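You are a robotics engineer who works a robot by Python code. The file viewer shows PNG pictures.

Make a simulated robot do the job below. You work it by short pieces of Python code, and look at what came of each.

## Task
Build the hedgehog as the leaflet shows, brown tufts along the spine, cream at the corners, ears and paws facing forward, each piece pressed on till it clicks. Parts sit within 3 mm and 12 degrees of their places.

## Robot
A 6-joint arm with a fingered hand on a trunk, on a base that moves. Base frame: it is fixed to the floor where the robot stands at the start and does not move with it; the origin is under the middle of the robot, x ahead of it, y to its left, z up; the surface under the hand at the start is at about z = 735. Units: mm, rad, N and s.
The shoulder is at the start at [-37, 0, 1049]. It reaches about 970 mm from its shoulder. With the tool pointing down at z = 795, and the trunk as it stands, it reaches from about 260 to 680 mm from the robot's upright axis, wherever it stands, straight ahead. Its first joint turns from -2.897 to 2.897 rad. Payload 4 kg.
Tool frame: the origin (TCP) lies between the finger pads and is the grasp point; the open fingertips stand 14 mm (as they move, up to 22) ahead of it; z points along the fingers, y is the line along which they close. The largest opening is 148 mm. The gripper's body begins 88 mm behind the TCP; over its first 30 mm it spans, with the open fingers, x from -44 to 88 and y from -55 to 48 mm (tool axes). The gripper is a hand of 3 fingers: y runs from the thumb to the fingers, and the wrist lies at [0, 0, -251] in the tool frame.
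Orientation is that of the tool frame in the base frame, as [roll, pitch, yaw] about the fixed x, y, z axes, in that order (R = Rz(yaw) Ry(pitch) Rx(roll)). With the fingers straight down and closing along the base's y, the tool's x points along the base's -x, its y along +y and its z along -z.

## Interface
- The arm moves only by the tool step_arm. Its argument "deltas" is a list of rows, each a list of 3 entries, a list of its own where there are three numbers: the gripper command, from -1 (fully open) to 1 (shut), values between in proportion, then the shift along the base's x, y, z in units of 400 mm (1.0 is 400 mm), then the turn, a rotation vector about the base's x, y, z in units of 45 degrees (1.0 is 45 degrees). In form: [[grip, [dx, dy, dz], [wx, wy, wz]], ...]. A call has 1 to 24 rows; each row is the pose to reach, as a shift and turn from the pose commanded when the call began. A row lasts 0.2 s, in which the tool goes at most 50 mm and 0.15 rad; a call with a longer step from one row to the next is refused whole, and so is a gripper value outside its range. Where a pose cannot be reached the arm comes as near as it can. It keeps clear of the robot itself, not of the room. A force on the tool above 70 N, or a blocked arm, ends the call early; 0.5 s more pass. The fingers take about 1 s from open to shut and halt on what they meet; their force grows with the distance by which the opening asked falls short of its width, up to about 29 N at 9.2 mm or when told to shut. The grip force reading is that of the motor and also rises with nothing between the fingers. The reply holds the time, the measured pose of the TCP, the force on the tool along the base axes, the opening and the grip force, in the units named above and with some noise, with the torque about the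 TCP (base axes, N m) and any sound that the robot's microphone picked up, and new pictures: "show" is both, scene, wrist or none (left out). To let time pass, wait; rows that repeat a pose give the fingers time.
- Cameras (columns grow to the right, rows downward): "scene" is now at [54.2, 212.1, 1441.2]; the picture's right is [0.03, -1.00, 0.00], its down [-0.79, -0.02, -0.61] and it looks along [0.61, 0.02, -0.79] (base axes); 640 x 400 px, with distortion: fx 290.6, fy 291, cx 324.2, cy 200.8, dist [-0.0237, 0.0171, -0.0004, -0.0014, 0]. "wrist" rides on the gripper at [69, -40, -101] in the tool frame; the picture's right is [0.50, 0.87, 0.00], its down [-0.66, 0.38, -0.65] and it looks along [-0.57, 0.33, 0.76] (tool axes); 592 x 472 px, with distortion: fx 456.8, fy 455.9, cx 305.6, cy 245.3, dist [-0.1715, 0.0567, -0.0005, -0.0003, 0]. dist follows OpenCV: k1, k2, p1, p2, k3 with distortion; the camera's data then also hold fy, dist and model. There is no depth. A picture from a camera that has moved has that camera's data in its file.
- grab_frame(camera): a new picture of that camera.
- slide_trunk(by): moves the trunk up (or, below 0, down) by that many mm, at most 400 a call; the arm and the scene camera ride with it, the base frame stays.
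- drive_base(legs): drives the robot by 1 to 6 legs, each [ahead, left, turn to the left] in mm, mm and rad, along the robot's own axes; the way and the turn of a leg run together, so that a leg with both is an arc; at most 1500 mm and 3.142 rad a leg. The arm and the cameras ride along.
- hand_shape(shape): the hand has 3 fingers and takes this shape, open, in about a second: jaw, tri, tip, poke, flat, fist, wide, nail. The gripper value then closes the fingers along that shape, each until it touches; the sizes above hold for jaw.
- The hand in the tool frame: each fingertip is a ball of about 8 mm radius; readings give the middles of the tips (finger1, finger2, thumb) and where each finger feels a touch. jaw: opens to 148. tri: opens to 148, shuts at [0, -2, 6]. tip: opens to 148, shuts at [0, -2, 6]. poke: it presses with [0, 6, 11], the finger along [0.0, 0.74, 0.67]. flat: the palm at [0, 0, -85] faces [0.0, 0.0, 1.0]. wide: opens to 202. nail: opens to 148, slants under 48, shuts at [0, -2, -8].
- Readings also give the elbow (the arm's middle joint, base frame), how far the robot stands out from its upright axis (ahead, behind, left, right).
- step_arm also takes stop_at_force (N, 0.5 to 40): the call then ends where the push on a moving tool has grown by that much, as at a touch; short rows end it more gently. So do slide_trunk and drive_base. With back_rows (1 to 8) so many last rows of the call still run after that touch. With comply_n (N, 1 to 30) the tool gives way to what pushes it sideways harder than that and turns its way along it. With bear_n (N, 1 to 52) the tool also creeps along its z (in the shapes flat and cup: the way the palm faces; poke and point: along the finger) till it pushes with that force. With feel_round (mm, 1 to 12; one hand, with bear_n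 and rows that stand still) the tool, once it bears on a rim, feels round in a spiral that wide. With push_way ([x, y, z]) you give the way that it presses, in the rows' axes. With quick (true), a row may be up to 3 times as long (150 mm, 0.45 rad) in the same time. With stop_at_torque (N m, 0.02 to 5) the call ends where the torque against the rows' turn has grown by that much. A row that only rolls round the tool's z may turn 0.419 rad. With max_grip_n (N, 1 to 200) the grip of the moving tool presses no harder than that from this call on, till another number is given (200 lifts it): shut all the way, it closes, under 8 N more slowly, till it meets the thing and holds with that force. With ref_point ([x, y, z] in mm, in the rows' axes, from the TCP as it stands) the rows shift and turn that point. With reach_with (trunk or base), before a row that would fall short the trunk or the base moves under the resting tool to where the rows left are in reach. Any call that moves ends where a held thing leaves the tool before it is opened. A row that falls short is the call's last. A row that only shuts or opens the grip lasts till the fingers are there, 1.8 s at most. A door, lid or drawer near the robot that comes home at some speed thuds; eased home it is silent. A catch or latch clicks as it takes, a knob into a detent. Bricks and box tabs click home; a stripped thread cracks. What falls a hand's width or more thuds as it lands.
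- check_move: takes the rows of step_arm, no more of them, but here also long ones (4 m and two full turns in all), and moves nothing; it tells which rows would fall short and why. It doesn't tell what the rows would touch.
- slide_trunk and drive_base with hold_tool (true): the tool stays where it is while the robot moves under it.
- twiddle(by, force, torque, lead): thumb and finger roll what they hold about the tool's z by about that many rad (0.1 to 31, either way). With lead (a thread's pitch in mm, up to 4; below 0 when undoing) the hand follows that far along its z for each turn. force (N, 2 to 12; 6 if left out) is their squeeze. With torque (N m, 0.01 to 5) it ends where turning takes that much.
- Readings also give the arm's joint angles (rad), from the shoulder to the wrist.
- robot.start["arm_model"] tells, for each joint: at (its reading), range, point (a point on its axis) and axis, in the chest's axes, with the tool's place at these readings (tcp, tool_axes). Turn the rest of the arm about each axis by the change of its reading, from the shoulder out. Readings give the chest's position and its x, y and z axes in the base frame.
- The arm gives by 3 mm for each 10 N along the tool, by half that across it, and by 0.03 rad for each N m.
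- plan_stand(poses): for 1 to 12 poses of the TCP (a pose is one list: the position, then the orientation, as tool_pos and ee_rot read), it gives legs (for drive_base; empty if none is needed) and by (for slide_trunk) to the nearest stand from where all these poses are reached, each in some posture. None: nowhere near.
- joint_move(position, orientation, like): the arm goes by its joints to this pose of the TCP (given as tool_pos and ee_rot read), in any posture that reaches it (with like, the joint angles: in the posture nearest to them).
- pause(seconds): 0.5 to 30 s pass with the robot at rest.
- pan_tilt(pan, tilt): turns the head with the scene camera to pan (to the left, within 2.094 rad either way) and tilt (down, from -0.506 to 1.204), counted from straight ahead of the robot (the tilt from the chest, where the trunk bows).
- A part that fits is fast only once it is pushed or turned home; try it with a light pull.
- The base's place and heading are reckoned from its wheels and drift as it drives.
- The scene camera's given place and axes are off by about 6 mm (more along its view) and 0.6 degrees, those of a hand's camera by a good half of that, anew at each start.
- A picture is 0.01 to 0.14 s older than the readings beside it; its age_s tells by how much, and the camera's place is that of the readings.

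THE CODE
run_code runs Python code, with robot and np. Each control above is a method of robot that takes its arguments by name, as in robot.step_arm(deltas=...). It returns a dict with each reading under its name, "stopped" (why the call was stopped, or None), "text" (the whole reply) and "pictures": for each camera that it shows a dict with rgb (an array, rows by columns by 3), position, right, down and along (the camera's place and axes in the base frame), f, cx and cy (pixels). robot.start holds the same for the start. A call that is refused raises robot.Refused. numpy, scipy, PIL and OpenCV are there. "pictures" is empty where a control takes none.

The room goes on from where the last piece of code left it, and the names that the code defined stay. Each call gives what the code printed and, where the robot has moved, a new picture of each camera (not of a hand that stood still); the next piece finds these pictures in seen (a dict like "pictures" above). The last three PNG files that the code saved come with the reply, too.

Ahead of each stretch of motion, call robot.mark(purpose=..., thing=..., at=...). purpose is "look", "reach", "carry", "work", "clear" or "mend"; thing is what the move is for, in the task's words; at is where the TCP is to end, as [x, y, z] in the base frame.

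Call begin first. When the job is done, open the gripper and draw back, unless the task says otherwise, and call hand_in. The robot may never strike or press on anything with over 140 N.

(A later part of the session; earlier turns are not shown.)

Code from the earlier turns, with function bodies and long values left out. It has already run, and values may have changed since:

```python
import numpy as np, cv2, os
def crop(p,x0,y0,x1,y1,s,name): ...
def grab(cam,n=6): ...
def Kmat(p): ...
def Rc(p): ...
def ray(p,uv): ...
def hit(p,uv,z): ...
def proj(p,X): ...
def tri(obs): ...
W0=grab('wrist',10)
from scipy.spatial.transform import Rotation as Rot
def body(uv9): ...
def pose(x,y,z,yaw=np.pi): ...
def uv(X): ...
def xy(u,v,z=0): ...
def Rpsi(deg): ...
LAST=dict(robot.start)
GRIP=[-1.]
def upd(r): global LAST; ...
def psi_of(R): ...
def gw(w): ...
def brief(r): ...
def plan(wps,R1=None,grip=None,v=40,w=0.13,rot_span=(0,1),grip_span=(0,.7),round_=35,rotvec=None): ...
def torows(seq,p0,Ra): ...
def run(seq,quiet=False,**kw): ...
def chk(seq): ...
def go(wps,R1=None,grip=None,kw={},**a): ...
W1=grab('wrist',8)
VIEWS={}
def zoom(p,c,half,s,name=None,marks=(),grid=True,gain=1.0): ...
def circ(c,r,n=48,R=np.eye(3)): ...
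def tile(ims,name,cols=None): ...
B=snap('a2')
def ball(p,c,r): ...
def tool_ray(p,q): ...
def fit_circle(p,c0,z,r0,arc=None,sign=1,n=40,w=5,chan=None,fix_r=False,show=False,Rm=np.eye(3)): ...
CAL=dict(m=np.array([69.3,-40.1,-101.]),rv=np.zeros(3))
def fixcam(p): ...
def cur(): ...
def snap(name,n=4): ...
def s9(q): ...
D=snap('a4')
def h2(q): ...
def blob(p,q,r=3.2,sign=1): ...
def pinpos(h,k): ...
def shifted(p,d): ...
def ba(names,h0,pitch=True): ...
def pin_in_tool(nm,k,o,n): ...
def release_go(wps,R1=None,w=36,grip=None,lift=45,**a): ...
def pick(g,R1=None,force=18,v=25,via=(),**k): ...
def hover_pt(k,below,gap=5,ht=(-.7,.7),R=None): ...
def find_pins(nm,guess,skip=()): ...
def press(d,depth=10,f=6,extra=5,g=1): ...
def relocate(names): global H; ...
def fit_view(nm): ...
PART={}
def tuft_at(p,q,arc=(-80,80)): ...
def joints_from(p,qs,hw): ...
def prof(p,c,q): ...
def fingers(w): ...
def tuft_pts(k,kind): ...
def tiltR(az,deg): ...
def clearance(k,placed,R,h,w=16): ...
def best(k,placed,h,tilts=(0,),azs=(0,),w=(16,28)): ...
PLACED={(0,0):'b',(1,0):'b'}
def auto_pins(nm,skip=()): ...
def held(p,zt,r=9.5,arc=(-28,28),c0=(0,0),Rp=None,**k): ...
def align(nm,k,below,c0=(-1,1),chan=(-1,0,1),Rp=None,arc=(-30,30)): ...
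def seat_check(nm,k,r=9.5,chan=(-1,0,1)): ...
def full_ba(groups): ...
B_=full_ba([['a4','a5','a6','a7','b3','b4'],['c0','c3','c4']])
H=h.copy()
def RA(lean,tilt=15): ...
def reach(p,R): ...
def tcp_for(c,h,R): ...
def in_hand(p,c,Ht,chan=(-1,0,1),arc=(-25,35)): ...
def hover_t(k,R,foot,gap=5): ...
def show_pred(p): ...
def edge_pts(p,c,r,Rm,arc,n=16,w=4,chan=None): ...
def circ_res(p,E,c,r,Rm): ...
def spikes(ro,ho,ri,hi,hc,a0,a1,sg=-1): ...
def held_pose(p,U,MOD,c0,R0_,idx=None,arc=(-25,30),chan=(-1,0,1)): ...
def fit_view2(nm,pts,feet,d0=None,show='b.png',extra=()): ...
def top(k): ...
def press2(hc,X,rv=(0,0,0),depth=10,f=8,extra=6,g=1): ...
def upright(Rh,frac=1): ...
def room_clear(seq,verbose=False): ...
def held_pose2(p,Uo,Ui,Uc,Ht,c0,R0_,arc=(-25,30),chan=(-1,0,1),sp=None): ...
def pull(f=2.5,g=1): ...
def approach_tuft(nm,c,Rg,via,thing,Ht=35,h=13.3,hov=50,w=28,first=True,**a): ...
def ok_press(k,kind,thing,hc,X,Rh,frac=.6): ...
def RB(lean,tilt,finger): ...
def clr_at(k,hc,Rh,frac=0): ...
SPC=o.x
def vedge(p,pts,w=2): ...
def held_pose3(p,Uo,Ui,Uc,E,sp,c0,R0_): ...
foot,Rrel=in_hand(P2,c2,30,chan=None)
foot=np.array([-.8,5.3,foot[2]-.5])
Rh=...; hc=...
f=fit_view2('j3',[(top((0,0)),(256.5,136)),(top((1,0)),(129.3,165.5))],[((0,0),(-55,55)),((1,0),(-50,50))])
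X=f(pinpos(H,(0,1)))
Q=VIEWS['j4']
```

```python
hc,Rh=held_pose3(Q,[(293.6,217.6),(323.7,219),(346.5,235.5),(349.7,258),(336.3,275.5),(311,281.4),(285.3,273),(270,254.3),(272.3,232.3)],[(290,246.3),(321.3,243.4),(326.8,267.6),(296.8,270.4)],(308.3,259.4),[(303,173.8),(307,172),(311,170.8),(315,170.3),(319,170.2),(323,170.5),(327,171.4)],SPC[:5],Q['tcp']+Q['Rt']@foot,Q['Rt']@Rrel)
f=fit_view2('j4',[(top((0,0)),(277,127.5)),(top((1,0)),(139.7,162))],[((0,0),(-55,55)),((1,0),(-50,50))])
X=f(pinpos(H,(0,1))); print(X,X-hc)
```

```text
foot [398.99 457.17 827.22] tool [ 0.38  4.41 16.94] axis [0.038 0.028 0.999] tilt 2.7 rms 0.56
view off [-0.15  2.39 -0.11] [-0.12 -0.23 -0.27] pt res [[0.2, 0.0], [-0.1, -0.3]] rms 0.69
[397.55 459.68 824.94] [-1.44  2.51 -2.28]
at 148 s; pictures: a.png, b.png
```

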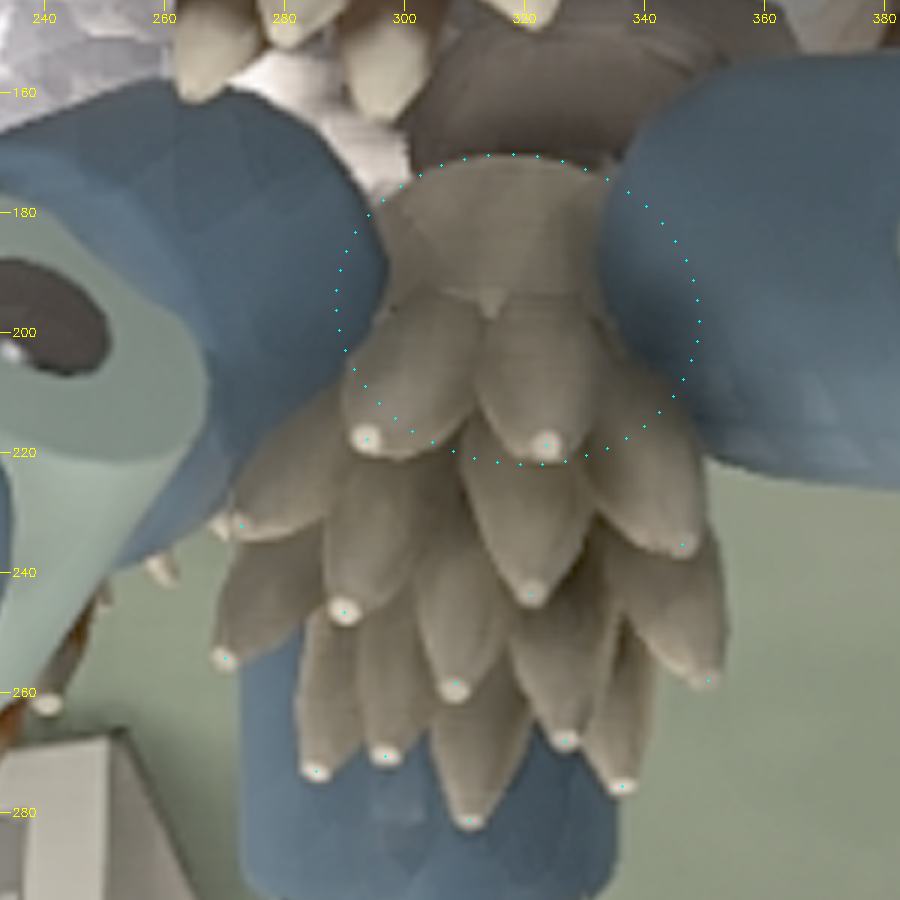

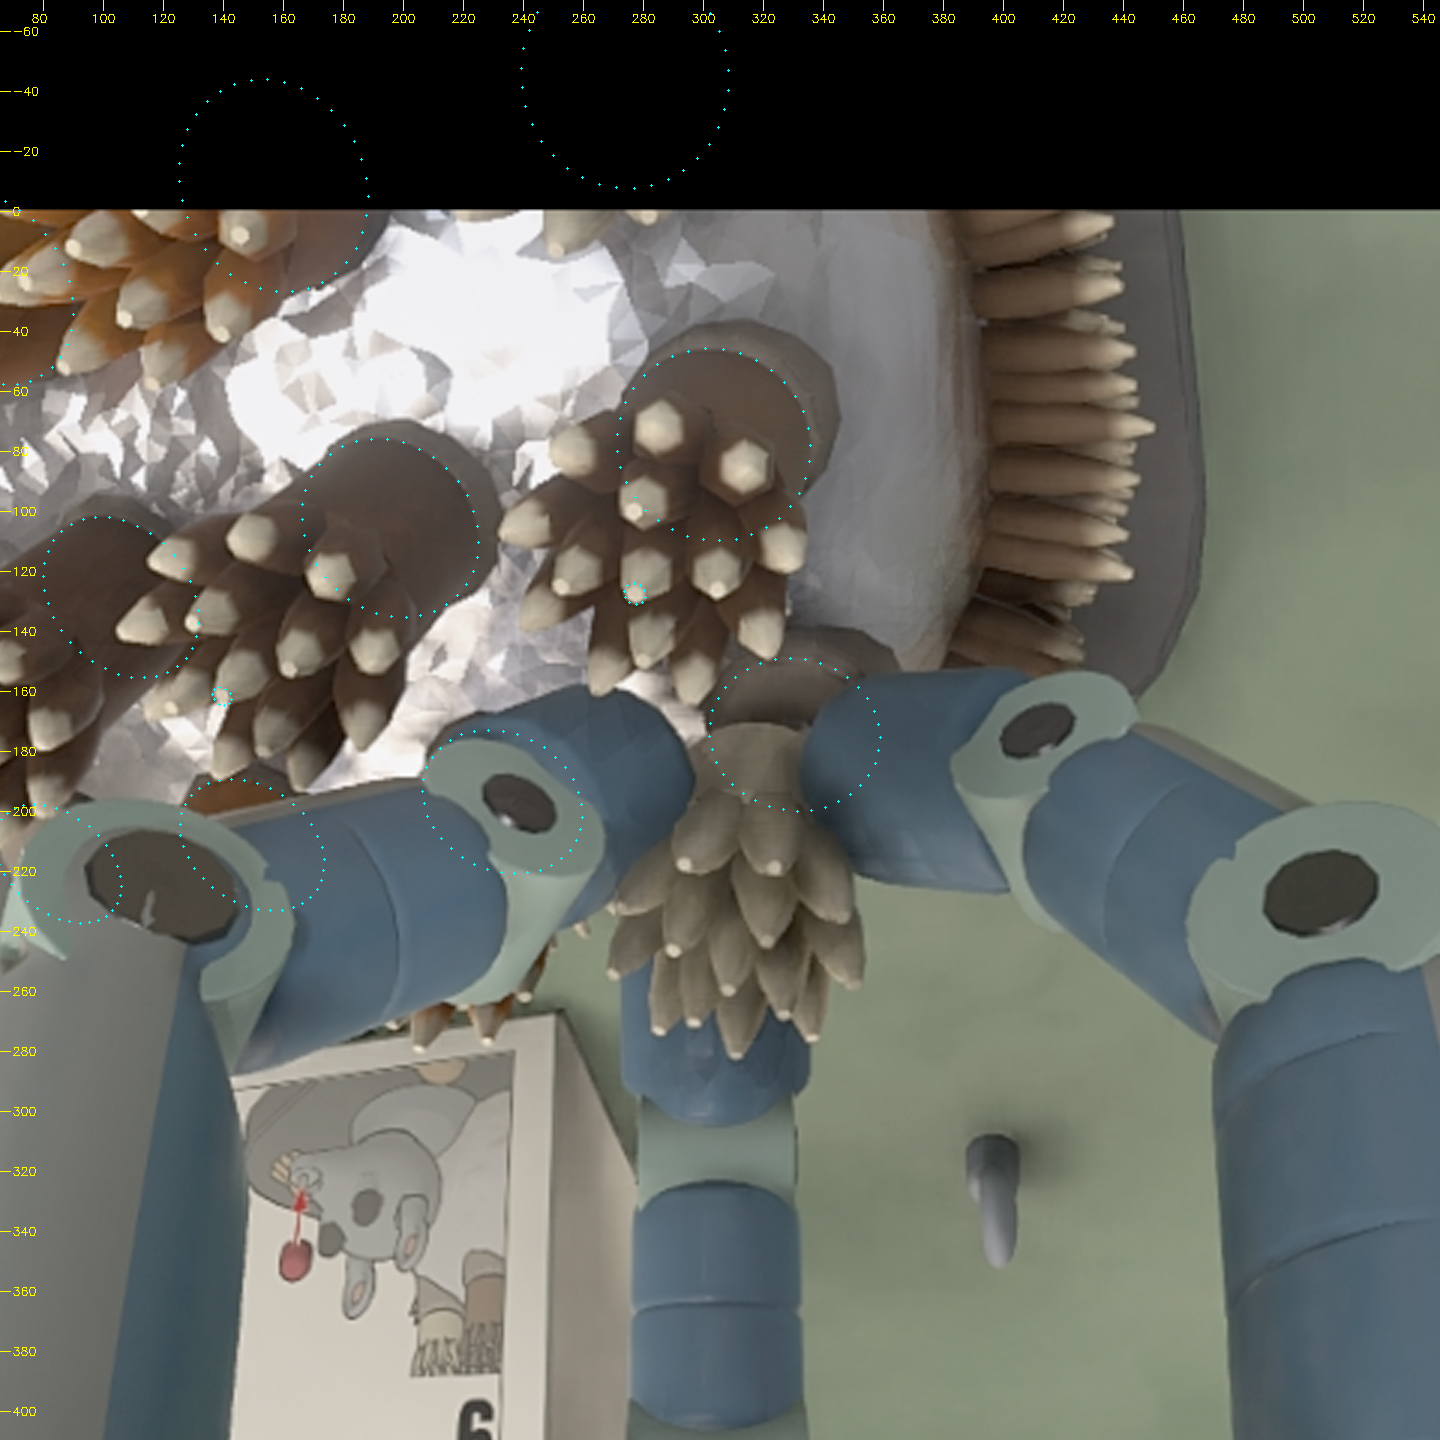

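```python
robot.mark(purpose='mend',thing='cream tuft',at=[396,458,833])
dx,dy=-2.0,2.4
rows=[[1,[dx*a/400,dy*a/400,z/400],[0,0,0]] for a,z in((.2,1.5),(1,1.5),(1,0),(1,-2.5),(1,-5),(1,-8),(1,-11),(1,-14),(1,-17))]
z0=LAST['tool_pos'][2]
r=upd(robot.step_arm(deltas=rows,stop_at_force=8)); brief(r); print(z0-r['tool_pos'][2])
if 'snap' in r['text']: pull(); PLACED[(0,1)]='c'
Q2=snap('j5')
```

```text
150.7 | [397.2, 457.1, 835.8] | wrist_for [2.4, 2.0, -2.4] | moment [-0.2, 0.13, 0.02] | gripper_w 13.6 | finger_fo 18.6 | fingertip [[15.2, 8.8, 4.7], [-11.1, 7.0, 4.6], [-0.6, -11.9, 4.9]] | joint ang [-0.37, 0.424, 0.0, 1.911, -0.175, 0.806, -0.248] | psi -34.0 z [-0.097 -0.139 -0.985]
   >> stopped in row 9: the force on the tool changed by as much as was asked; the commanded pose now lies on the row's line, as far along as the tool got ['touch: [[10.0, 6.6, 4.9], [-7.1, 5.8, 5.3], [1.3, -6.4, 5.1]]', "joints allow a turn about the tool's z of: [3.142, -2.618]", 'heard: snap', 'stops so far: 1', "stopped in row 9: the force on the tool changed by as much as was asked; the commanded pose now lies on the row's line, as far along as the tool got"]
9.600000000000023
pull: stopped in row 3: the force on the tool changed by as much a rose 0.0 [1.1, 0.9, -0.6] []
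at 152 s; pictures: scene, wrist
```

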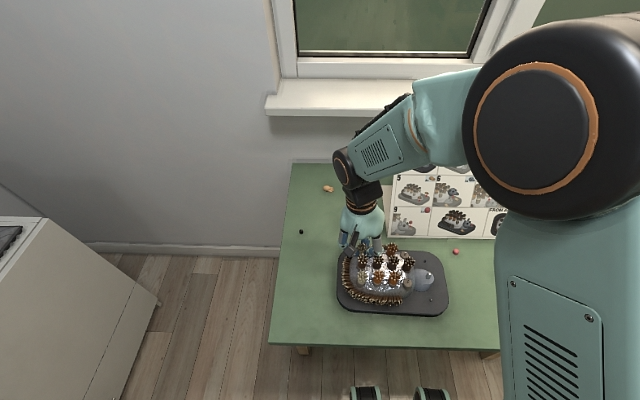

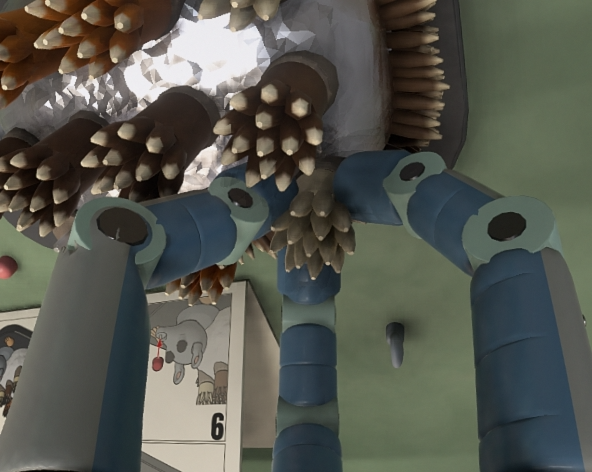

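```python
c=PART['cr3']+[2,1,0]; Rg=RA(5,14); c2=approach_tuft('k1',c,Rg,[(410,230,902),(885,)],'cream tuft',Ht=30,h=16)
```

```text
{}
156.7 | [453.1, -125.1, 806.0] | wrist_for [0.4, -0.7, -0.4] | moment [-0.02, 0.05, -0.02] | gripper_w 34.4 | finger_fo 0.1 | fingertip [[22.8, 13.4, 6.8], [-22.0, 13.0, 6.1], [0.7, -26.2, 6.4]] | joint ang [0.859, 0.778, 0.0, 1.407, -0.021, 1.018, -0.71] | psi -85.1 z [-0.234 -0.019 -0.972]
   >> None ["joints allow a turn about the tool's z of: [3.665, -2.269]", 'stops so far: 1']
[ 451.6  -126.01  734.  ] [ 451.27 -129.96  734.  ] 0.08840804493076888
at 157 s; pictures: scene, wrist, a.png
```

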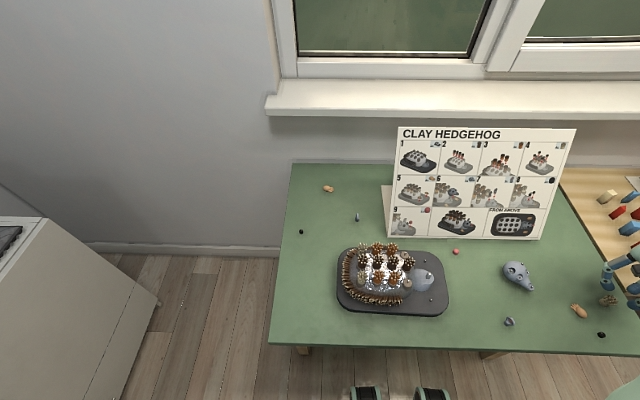

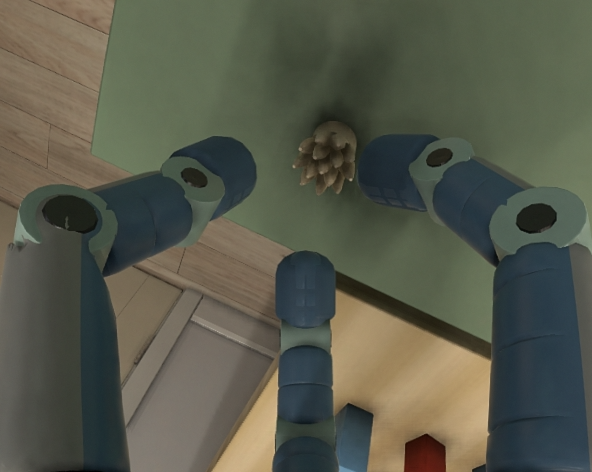

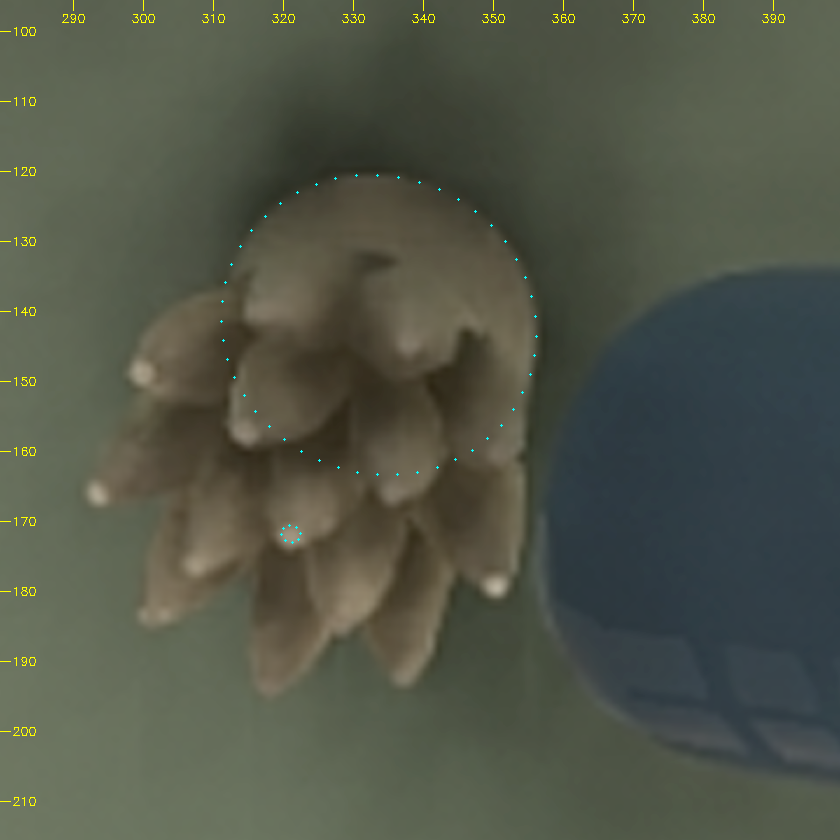

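```python
dat={'e3':(-0.72,2.95,-0.49),'f3':(-0.22,2.97,0.77),'j3':(-0.62,2.72,-0.14),'j4':(-0.15,2.39,-0.11),'g3':(0.63,-0.38,-0.17),'h3':(1.25,-0.24,0.01),'i3':(1.27,-0.79,-0.65),'c3':(-.06,-.05,.79),'c4':(0,.12,-1.31),'d3':(-.98,.53,-.87),'c0':tuple(B_['c0'][2][:3])}
Am=np.vstack([np.c_[VIEWS[k]['Rt'],np.eye(3)] for k in dat]+[np.c_[np.eye(3)*.2,np.zeros((3,3))]]); bm=np.r_[np.concatenate([np.array(v) for v in dat.values()]),0,0,0]
sol=np.linalg.lstsq(Am,bm,rcond=None)[0]; print(sol,np.std(Am@sol-bm),np.sqrt(np.diag(np.linalg.inv(Am.T@Am)))*.6)
for ps,R in((8,Rpsi(8)),(-85,RA(5,14)),(-125,RA(-35,10)),(-215,RA(235,10))): print(ps,R@sol[:3]+sol[3:])
```

```text
[ 2.46 -1.24 -2.97  1.99  1.86 -3.27] 0.4236140999534734 [0.32 0.4  1.67 0.33 0.32 1.69]
8 [-0.28  0.28 -0.3 ]
-85 [ 1.29  4.27 -0.09]
-125 [ 2.82  4.28 -0.13]
-215 [ 4.41  1.02 -0.13]
at 157 s; pictures: none, as the robot has not moved
```

```python
CAL['m']=CAL['m']+sol[:3]; CSH=-sol[3:]
for p in list(VIEWS.values())+[W0,W1]:
    if 'tcp' in p: fixcam(p)
H=H.copy(); H[:2]+=CSH[:2]; H[5:]+=CSH[2]; ZT=737.2
for k in PART: PART[k]=PART[k]+CSH
print(H)
print('grip',joints_from(D,[(-90,(230,193),9),(-90,(110,222),10.5),(30,(402,172.5),9),(30,(496,227),10.5)],1),'open44',joints_from(B,[(-90,(178.5,172.5),9),(-90,(50.5,211),10.5),(30,(455,153),9),(30,(552,217),10.5)],1))
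P=VIEWS['k1']; c2,e=tuft_at(P,(333.5,141.5),(-70,60)); print(c2,e,fit_circle(P,c2,ZT,9.5,(-80,70)))
r=pick(tcp_for(c2,13.5,Rg),Rg)
P2=snap('k2'); foot,Rrel=in_hand(P2,c2,30,chan=None)
```

```text
[371.33 403.86  -1.39  34.    34.   831.55 834.91 834.91 831.55 828.08 832.91 832.91 828.08]
grip [(np.float64(26.1), np.float64(-13.0)), (np.float64(47.5), np.float64(-39.6)), (np.float64(32.5), np.float64(-8.7)), (np.float64(46.4), np.float64(-40.4))] open44 [(np.float64(39.2), np.float64(-13.9)), (np.float64(57.5), np.float64(-42.8)), (np.float64(45.9), np.float64(-10.4)), (np.float64(55.9), np.float64(-43.4))]
[ 450.54 -127.55  737.2 ] 0.09144615998448963 (array([ 450.53, -127.47,  737.2 ]), np.float64(9.436830291960302), np.float64(0.049851152417599305))
158.9 | [451.0, -126.4, 757.9] | wrist_for [0.3, -0.4, 0.8] | moment [-0.03, -0.01, 0.02] | gripper_w 15.0 | finger_fo 17.8 | fingertip [[13.1, 5.5, 5.0], [-15.2, 7.7, 5.8], [0.0, -11.0, 3.9]] | joint ang [0.848, 0.866, 0.0, 1.393, -0.028, 0.949, -0.695] | psi -84.9 z [-0.239 -0.021 -0.971]
   >> None ['mean force: [-0.05, -0.19, 0.38]', 'touch: [[8.4, 5.4, 5.2], [-10.7, 7.0, 6.5], [-1.1, -6.5, 4.0]]', "joints allow a turn about the tool's z of: [3.665, -2.269]", 'stops so far: 1']
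foot [ 451.54 -127.51  737.2 ] was [ 450.54 -127.55  737.2 ] e 0.33 tip px [299.77 246.26] in tool [-0.14  5.54 19.74]
at 159 s; pictures: scene, wrist, a.png
```

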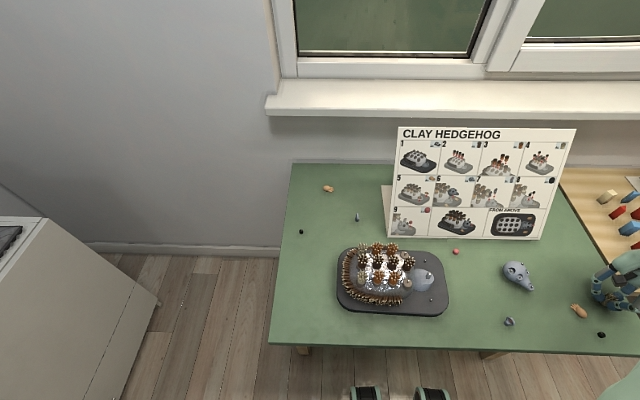

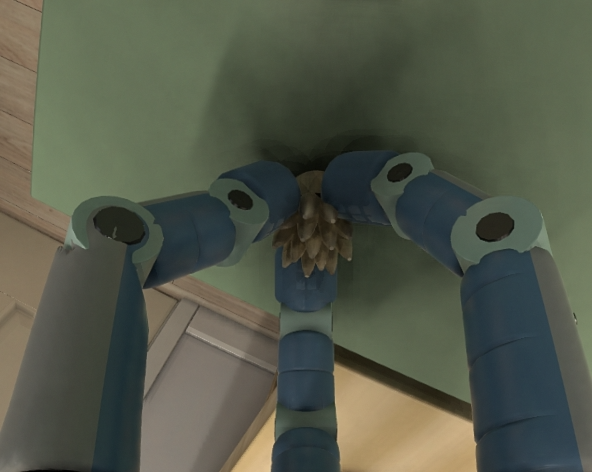

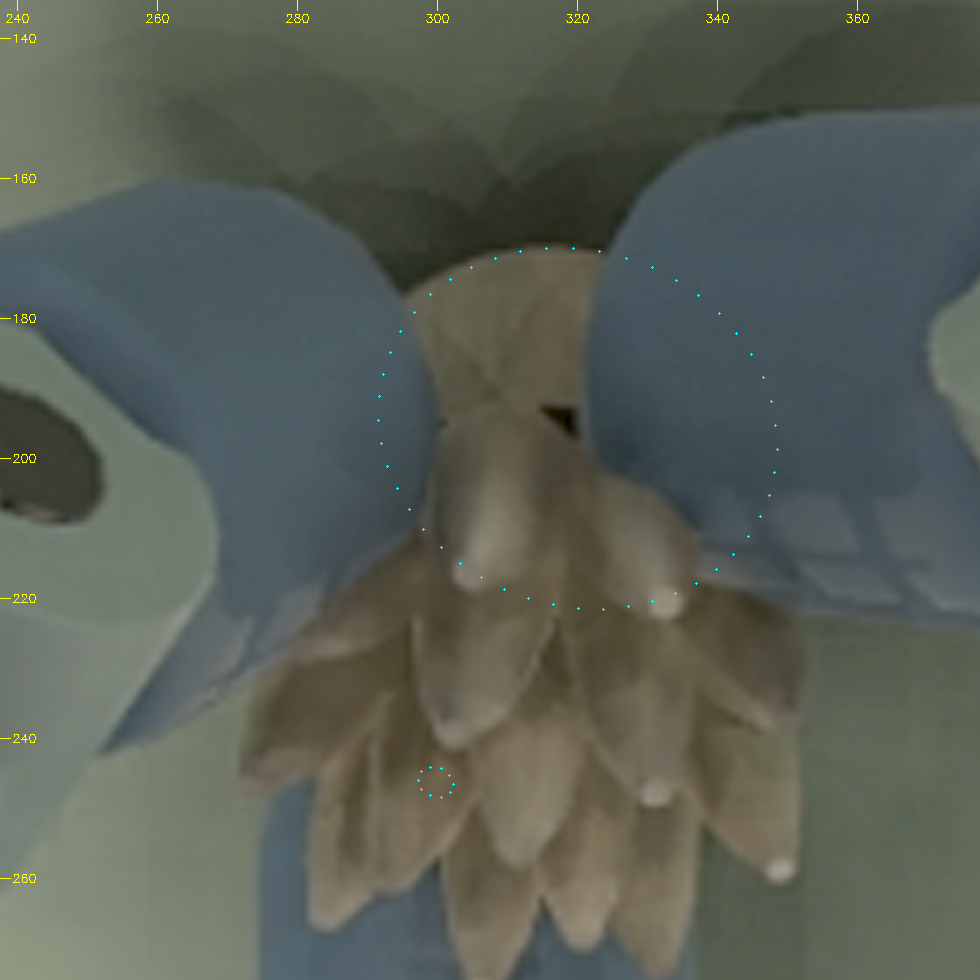

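```python
CMD=list(cur()); CMD[0]=tcp_for(c2,13.5,Rg)*.5+CMD[0]*.5; ERR=[]
def run(seq,quiet=False,**kw):
    k=int(np.ceil(len(seq)/24)); m=int(np.ceil(len(seq)/k))
    for i in range(0,len(seq),m):
        part=seq[i:i+m]; p0,Ra=CMD
        r=upd(robot.step_arm(deltas=torows(part,p0,Ra),**kw)); GRIP[0]=part[-1][0]
        if r['stopped']:
            Pp=np.array([p0]+[s[1] for s in part]); Rs=[Ra]+[s[2] for s in part]; mpos=np.array(r['tool_pos']); bst=(1e9,None,None)
            for a,b,Rr in zip(Pp[:-1],Pp[1:],Rs[1:]):
                t=np.clip((mpos-a)@(b-a)/max((b-a)@(b-a),1e-9),0,1); q=a+t*(b-a)
                if np.linalg.norm(q-mpos)<bst[0]: bst=(np.linalg.norm(q-mpos),q,Rr)
            CMD[:]=[bst[1],bst[2]] if "row's line" in r['stopped'] else list(cur())
            break
        CMD[:]=[part[-1][1].copy(),part[-1][2].copy()]
    ERR.append(np.array(r['tool_pos'])-CMD[0])
    if not quiet: brief(r); print('   e',ERR[-1])
    return r
_cur=cur
def plan_c(*a,**k):
    global cur
    cur=lambda:(CMD[0].copy(),CMD[1].copy())
    try: return plan0(*a,**k)
    finally: cur=_cur
plan0=plan; plan=plan_c
foot=np.array([.5,4.2,19.])
Rp=RA(-36,9); t=hover_t((3,1),Rp,foot,5.5); p0=CMD[0]
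seq=plan([[p0[0],p0[1],850],[420,230,906],[t[0],t[1],906],t],Rp,None,v=45,round_=40,rot_span=(.25,.8))
assert room_clear(seq)>20; chk(seq)
robot.mark(purpose='carry',thing='cream tuft',at=list(t-[0,0,15]))
r=run(seq)
Q=snap('k3'); show_pred(Q); zoom(Q,(308,220),75,7,'a.png',gain=1.7)
```

```text
{}
17 rows; every row is in reach
162.7 | [412.5, 361.0, 853.3] | wrist_for [0.7, 0.8, -0.6] | moment [0.01, -0.06, -0.02] | gripper_w 14.1 | finger_fo 18.6 | fingertip [[12.9, 8.2, 5.7], [-15.2, 7.7, 5.8], [-0.4, -10.2, 5.1]] | joint ang [-0.028, 0.298, 0.0, 2.059, 0.178, 0.712, 0.745] | psi -125.9 z [-0.128  0.091 -0.988]
   >> None ['touch: [[8.6, 6.0, 6.3], [-10.4, 8.1, 5.5], [-0.4, -5.4, 3.6]]', "joints allow a turn about the tool's z of: [2.269, -3.665]", 'stops so far: 1']
   e [-0.26  0.84  0.3 ]
at 163 s; pictures: scene, wrist, b.png, a.png
```

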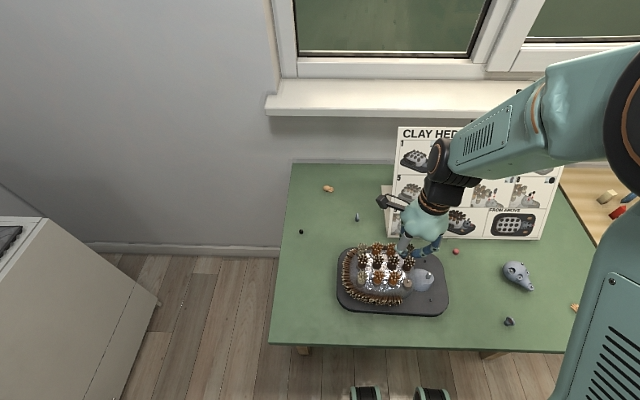

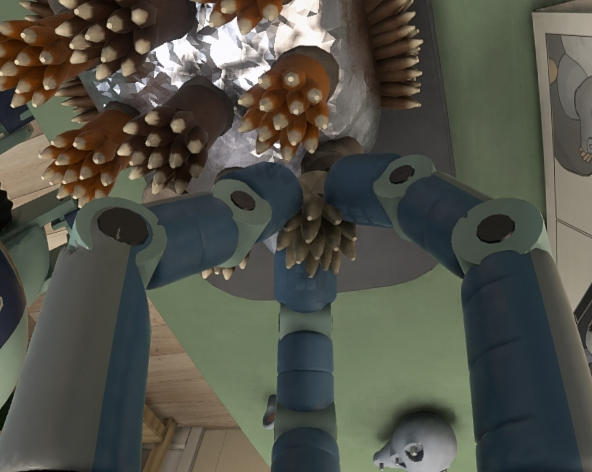

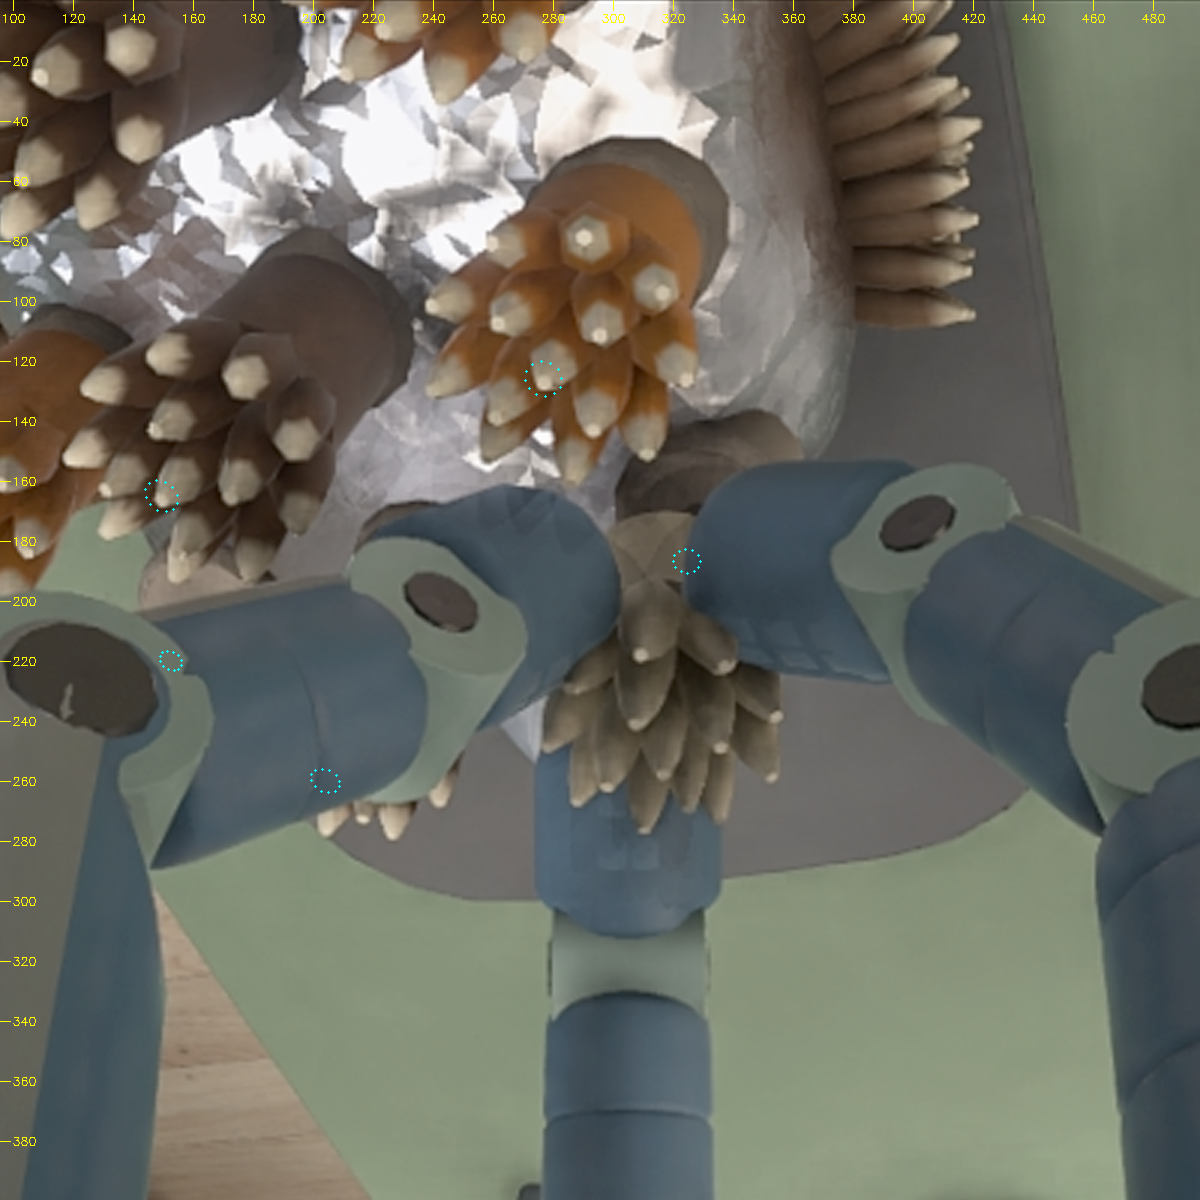

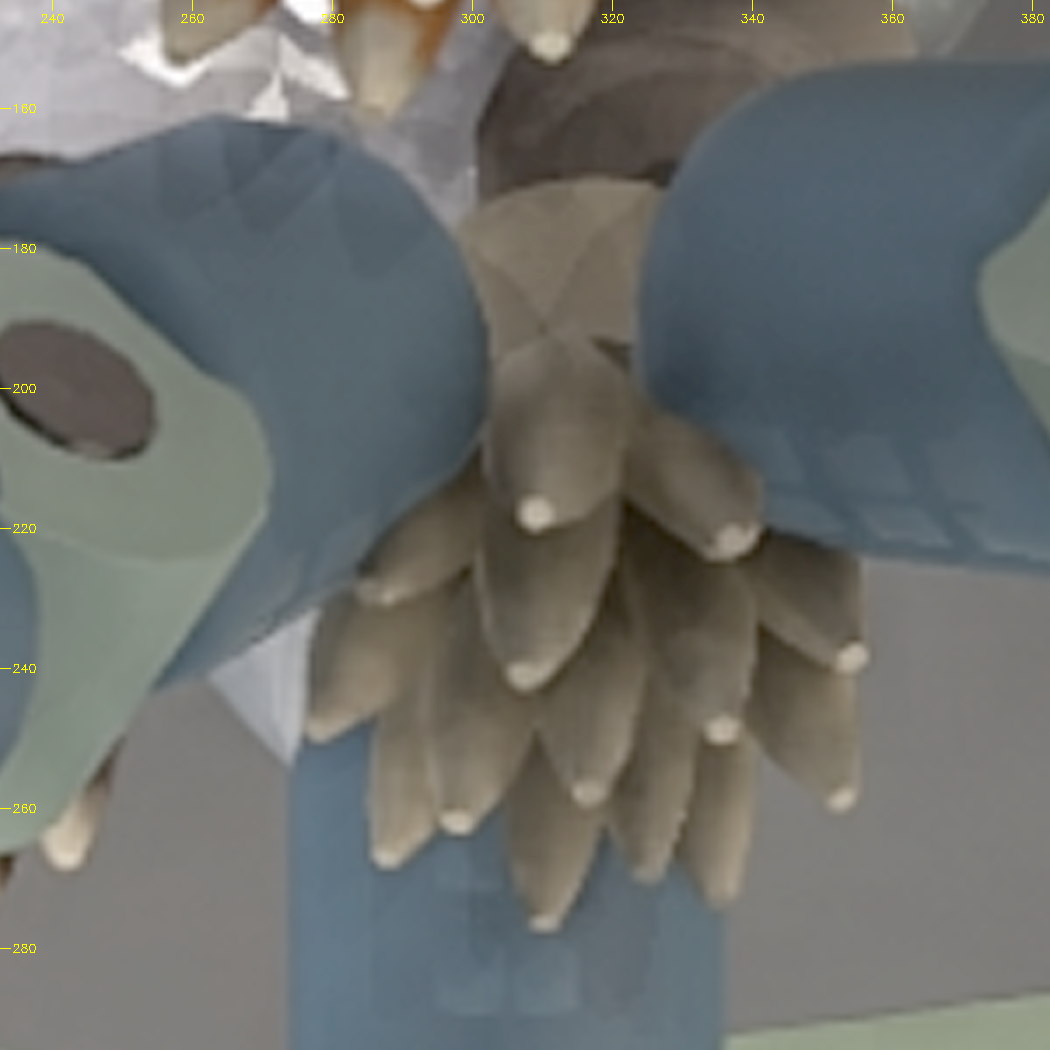

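```python
hc,Rh=held_pose3(Q,[(309.2,217.8),(337.3,221.8),(354.2,238.3),(352.8,258.7),(335.7,272.8),(310.3,276.3),(288,267),(277.8,249.2),(286.7,229.3)],[(307.5,241),(335.6,248.7),(325.3,270),(297.8,262)],(316.5,257.8),[(302,174),(306,172.2),(310,171),(314,170.2),(318,170),(322,170.2),(325,170.6)],SPC[:5],Q['tcp']+Q['Rt']@foot,Q['Rt']@Rrel)
f=fit_view2('k3',[(top((2,1)),(277.2,126.3)),(top((2,0)),(149.7,165.7))],[((2,1),(-55,55)),((2,0),(-50,50)),((2,-1),(-30,30))])
X=f(pinpos(H,(3,1))); print(X,X-hc,clr_at((3,1),hc,Rh,0),clr_at((3,1),hc,Rh,.5))
```

```text
foot [411.95 359.31 832.57] tool [-0.19  4.52 20.05] axis [ 0.105 -0.085  0.991] tilt 7.8 rms 0.72
view off [-0.16  0.11  0.1 ] [-0.08  0.14 -0.2 ] pt res [[-0.2, 0.0], [0.3, -0.2]] rms 1.78
[414.23 359.81 827.99] [ 2.28  0.5  -4.58] [2.2, 13.7, 11.9] [-1.5, 12.8, 11.0]
at 163 s; pictures: a.png, b.png
```

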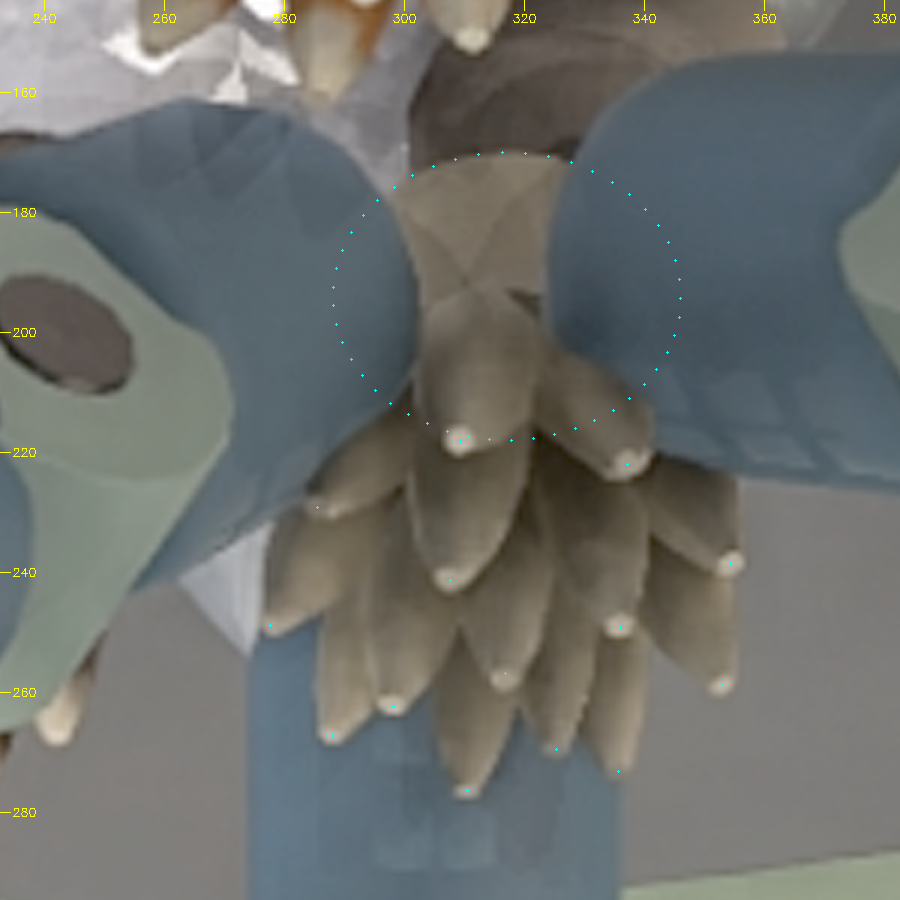

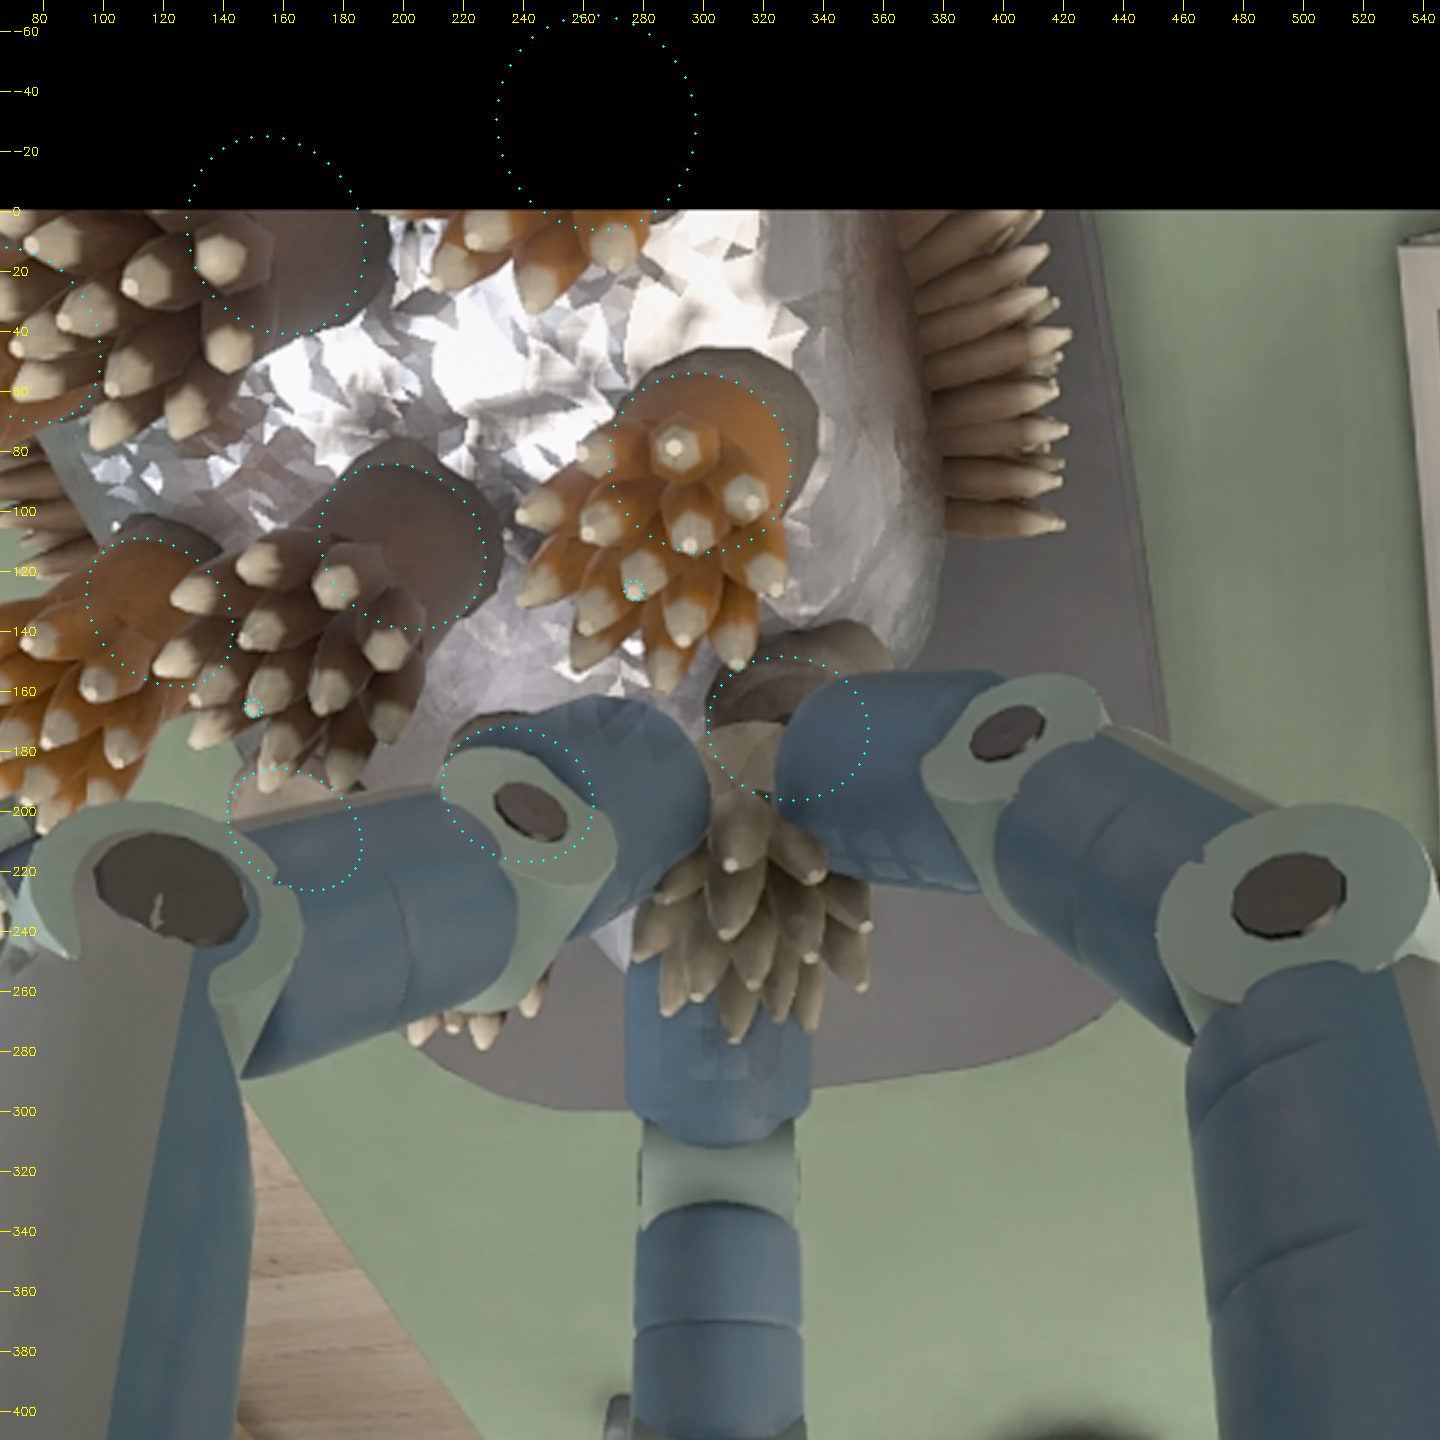

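```python
def press2(hc,X,rv=(0,0,0),depth=10,f=8,extra=6,g=1,**kw):
    p0,Ra=cur(); d=X-hc; gap=-d[2]; rv=np.array(rv,float); e=p0-CMD[0]
    zs=[gap*.05,gap*.2,gap*.5]+list(np.arange(gap*.5+2.8,gap+depth+extra-1,2.8))+[gap+depth+extra]; seq=[]
    for i,z in enumerate(zs):
        a=min(1,(.55,.95,1)[min(i,2)]); Rr=Rot.from_rotvec(rv*a).as_matrix()
        seq.append((g,hc+np.array([d[0]*a,d[1]*a,-z])+Rr@(p0-hc)-e*[1-.5*a,1-.5*a,1],Rr@CMD[1]))
    r=run(seq,stop_at_force=f,**kw)
    p1,R1=cur(); ft=p1+R1@(Ra.T@(hc-p0)); print('foot minus pin top',ft-X); return r
def pull(f=2.5,g=1):
    z0=LAST['tool_pos'][2]; f=f+max(0,LAST['wrist_force'][2])
    r=run([(g,CMD[0]+[0,0,z],CMD[1]) for z in (1.2,2.4,3.6,4.8)],quiet=True,stop_at_force=f); print('pull:',r['stopped'] and r['stopped'][:60],'rose',round(r['tool_pos'][2]-z0,1),r['wrist_force'],[l for l in r['text'].split('\n') if 'heard' in l or 'lean' in l]); return r
def release_go(wps,R1=None,w=36,grip=None,lift=45,**a):
    p0,Ra=CMD; g0=GRIP[0]; GRIP[0]=gw(w)
    a.setdefault('grip_span',(.3,.8)); a.setdefault('rot_span',(.22,1)); a.setdefault('v',45); a.setdefault('round_',60)
    seq=[(gw(w),p0.copy(),Ra.copy())]+plan([p0+np.array([0,0,lift*2])]+list(wps),R1,grip,**a); GRIP[0]=g0
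    idx=np.unique(np.linspace(0,len(seq)-1,min(24,len(seq))).round().astype(int))
    t=robot.check_move(deltas=torows([seq[i] for i in idx],p0,Ra))['text']
    if 'would fall short' in t: raise RuntimeError(t)
    return seq
r=ok_press((3,1),'c','cream tuft',hc,X,Rh,.45)
Q2=snap('k4')
```

```text
165.0 | [413.5, 362.1, 841.1] | wrist_for [0.5, 0.1, 2.2] | moment [0.01, 0.02, 0.0] | gripper_w 14.8 | finger_fo 17.8 | fingertip [[13.6, 7.1, 4.8], [-14.9, 9.4, 4.5], [0.0, -10.7, 5.1]] | joint ang [-0.056, 0.307, 0.0, 2.087, 0.124, 0.632, 0.812] | psi -126.1 z [-0.082  0.061 -0.995]
   >> stopped in row 9: the force on the tool changed by as much as was asked; the commanded pose now lies on the row's line, as far along as the tool got ['touch: [[8.5, 6.1, 5.5], [-9.1, 6.3, 4.5], [-0.1, -5.9, 4.1]]', "joints allow a turn about the tool's z of: [2.094, -3.84]", 'stops so far: 1', "stopped in row 9: the force on the tool changed by as much as was asked; the commanded pose now lies on the row's line, as far along as the tool got"]
   e [0.31 0.61 0.  ]
foot minus pin top [ 1.14  0.71 -7.3 ]
at 165 s; pictures: scene, wrist
```

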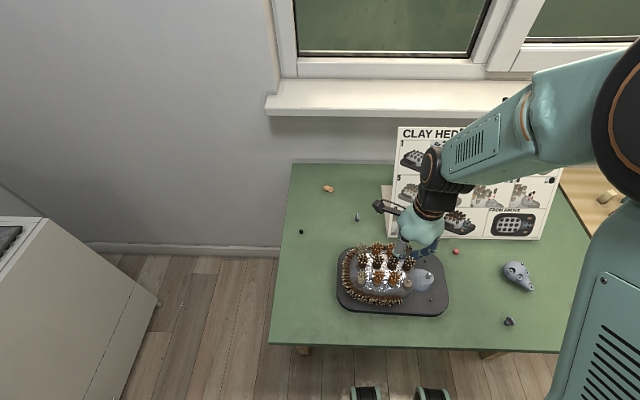

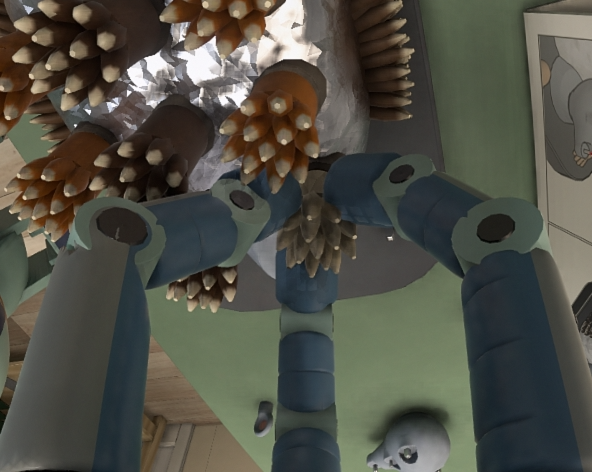

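```python
def press_more(f=13,d=8,g=1,**kw):
    z0=LAST['tool_pos'][2]; r=run([(g,CMD[0]-[0,0,z],CMD[1]) for z in np.linspace(d/4,d,4)],stop_at_force=f,**kw); print('sank',z0-r['tool_pos'][2]); return r
r=press_more(12)
if 'snap' in r['text']: pull(); PLACED[(3,1)]='c'
Q2=snap('k5'); zoom(Q2,(308,220),75,6,'a.png',gain=1.7)
```

```text
166.4 | [412.9, 363.5, 841.6] | wrist_for [0.1, -0.3, 2.0] | moment [0.1, 0.24, -0.02] | gripper_w 14.3 | finger_fo 18.2 | fingertip [[13.4, 5.7, 5.0], [-15.5, 7.1, 5.4], [0.0, -10.7, 5.1]] | joint ang [-0.058, 0.312, 0.0, 2.082, 0.117, 0.637, 0.82] | psi -126.3 z [-0.084  0.058 -0.995]
   >> stopped in row 4: the force on the tool changed by as much as was asked; the commanded pose now lies on the row's line, as far along as the tool got ['touch: [[7.8, 5.3, 5.1], [-10.7, 6.1, 5.7], [-1.4, -6.6, 4.8]]', "joints allow a turn about the tool's z of: [2.094, -3.84]", 'heard: snap', 'stops so far: 1', "stopped in row 4: the force on the tool changed by as much as was asked; the commanded pose now lies on the row's line, as far along as the tool got"]
   e [-0.29  2.01  0.5 ]
sank -0.5
pull: stopped in row 3: the force on the tool changed by as much a rose 0.5 [-0.3, 0.6, 1.4] ['heard: pop']
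at 167 s; pictures: scene, wrist, a.png
```

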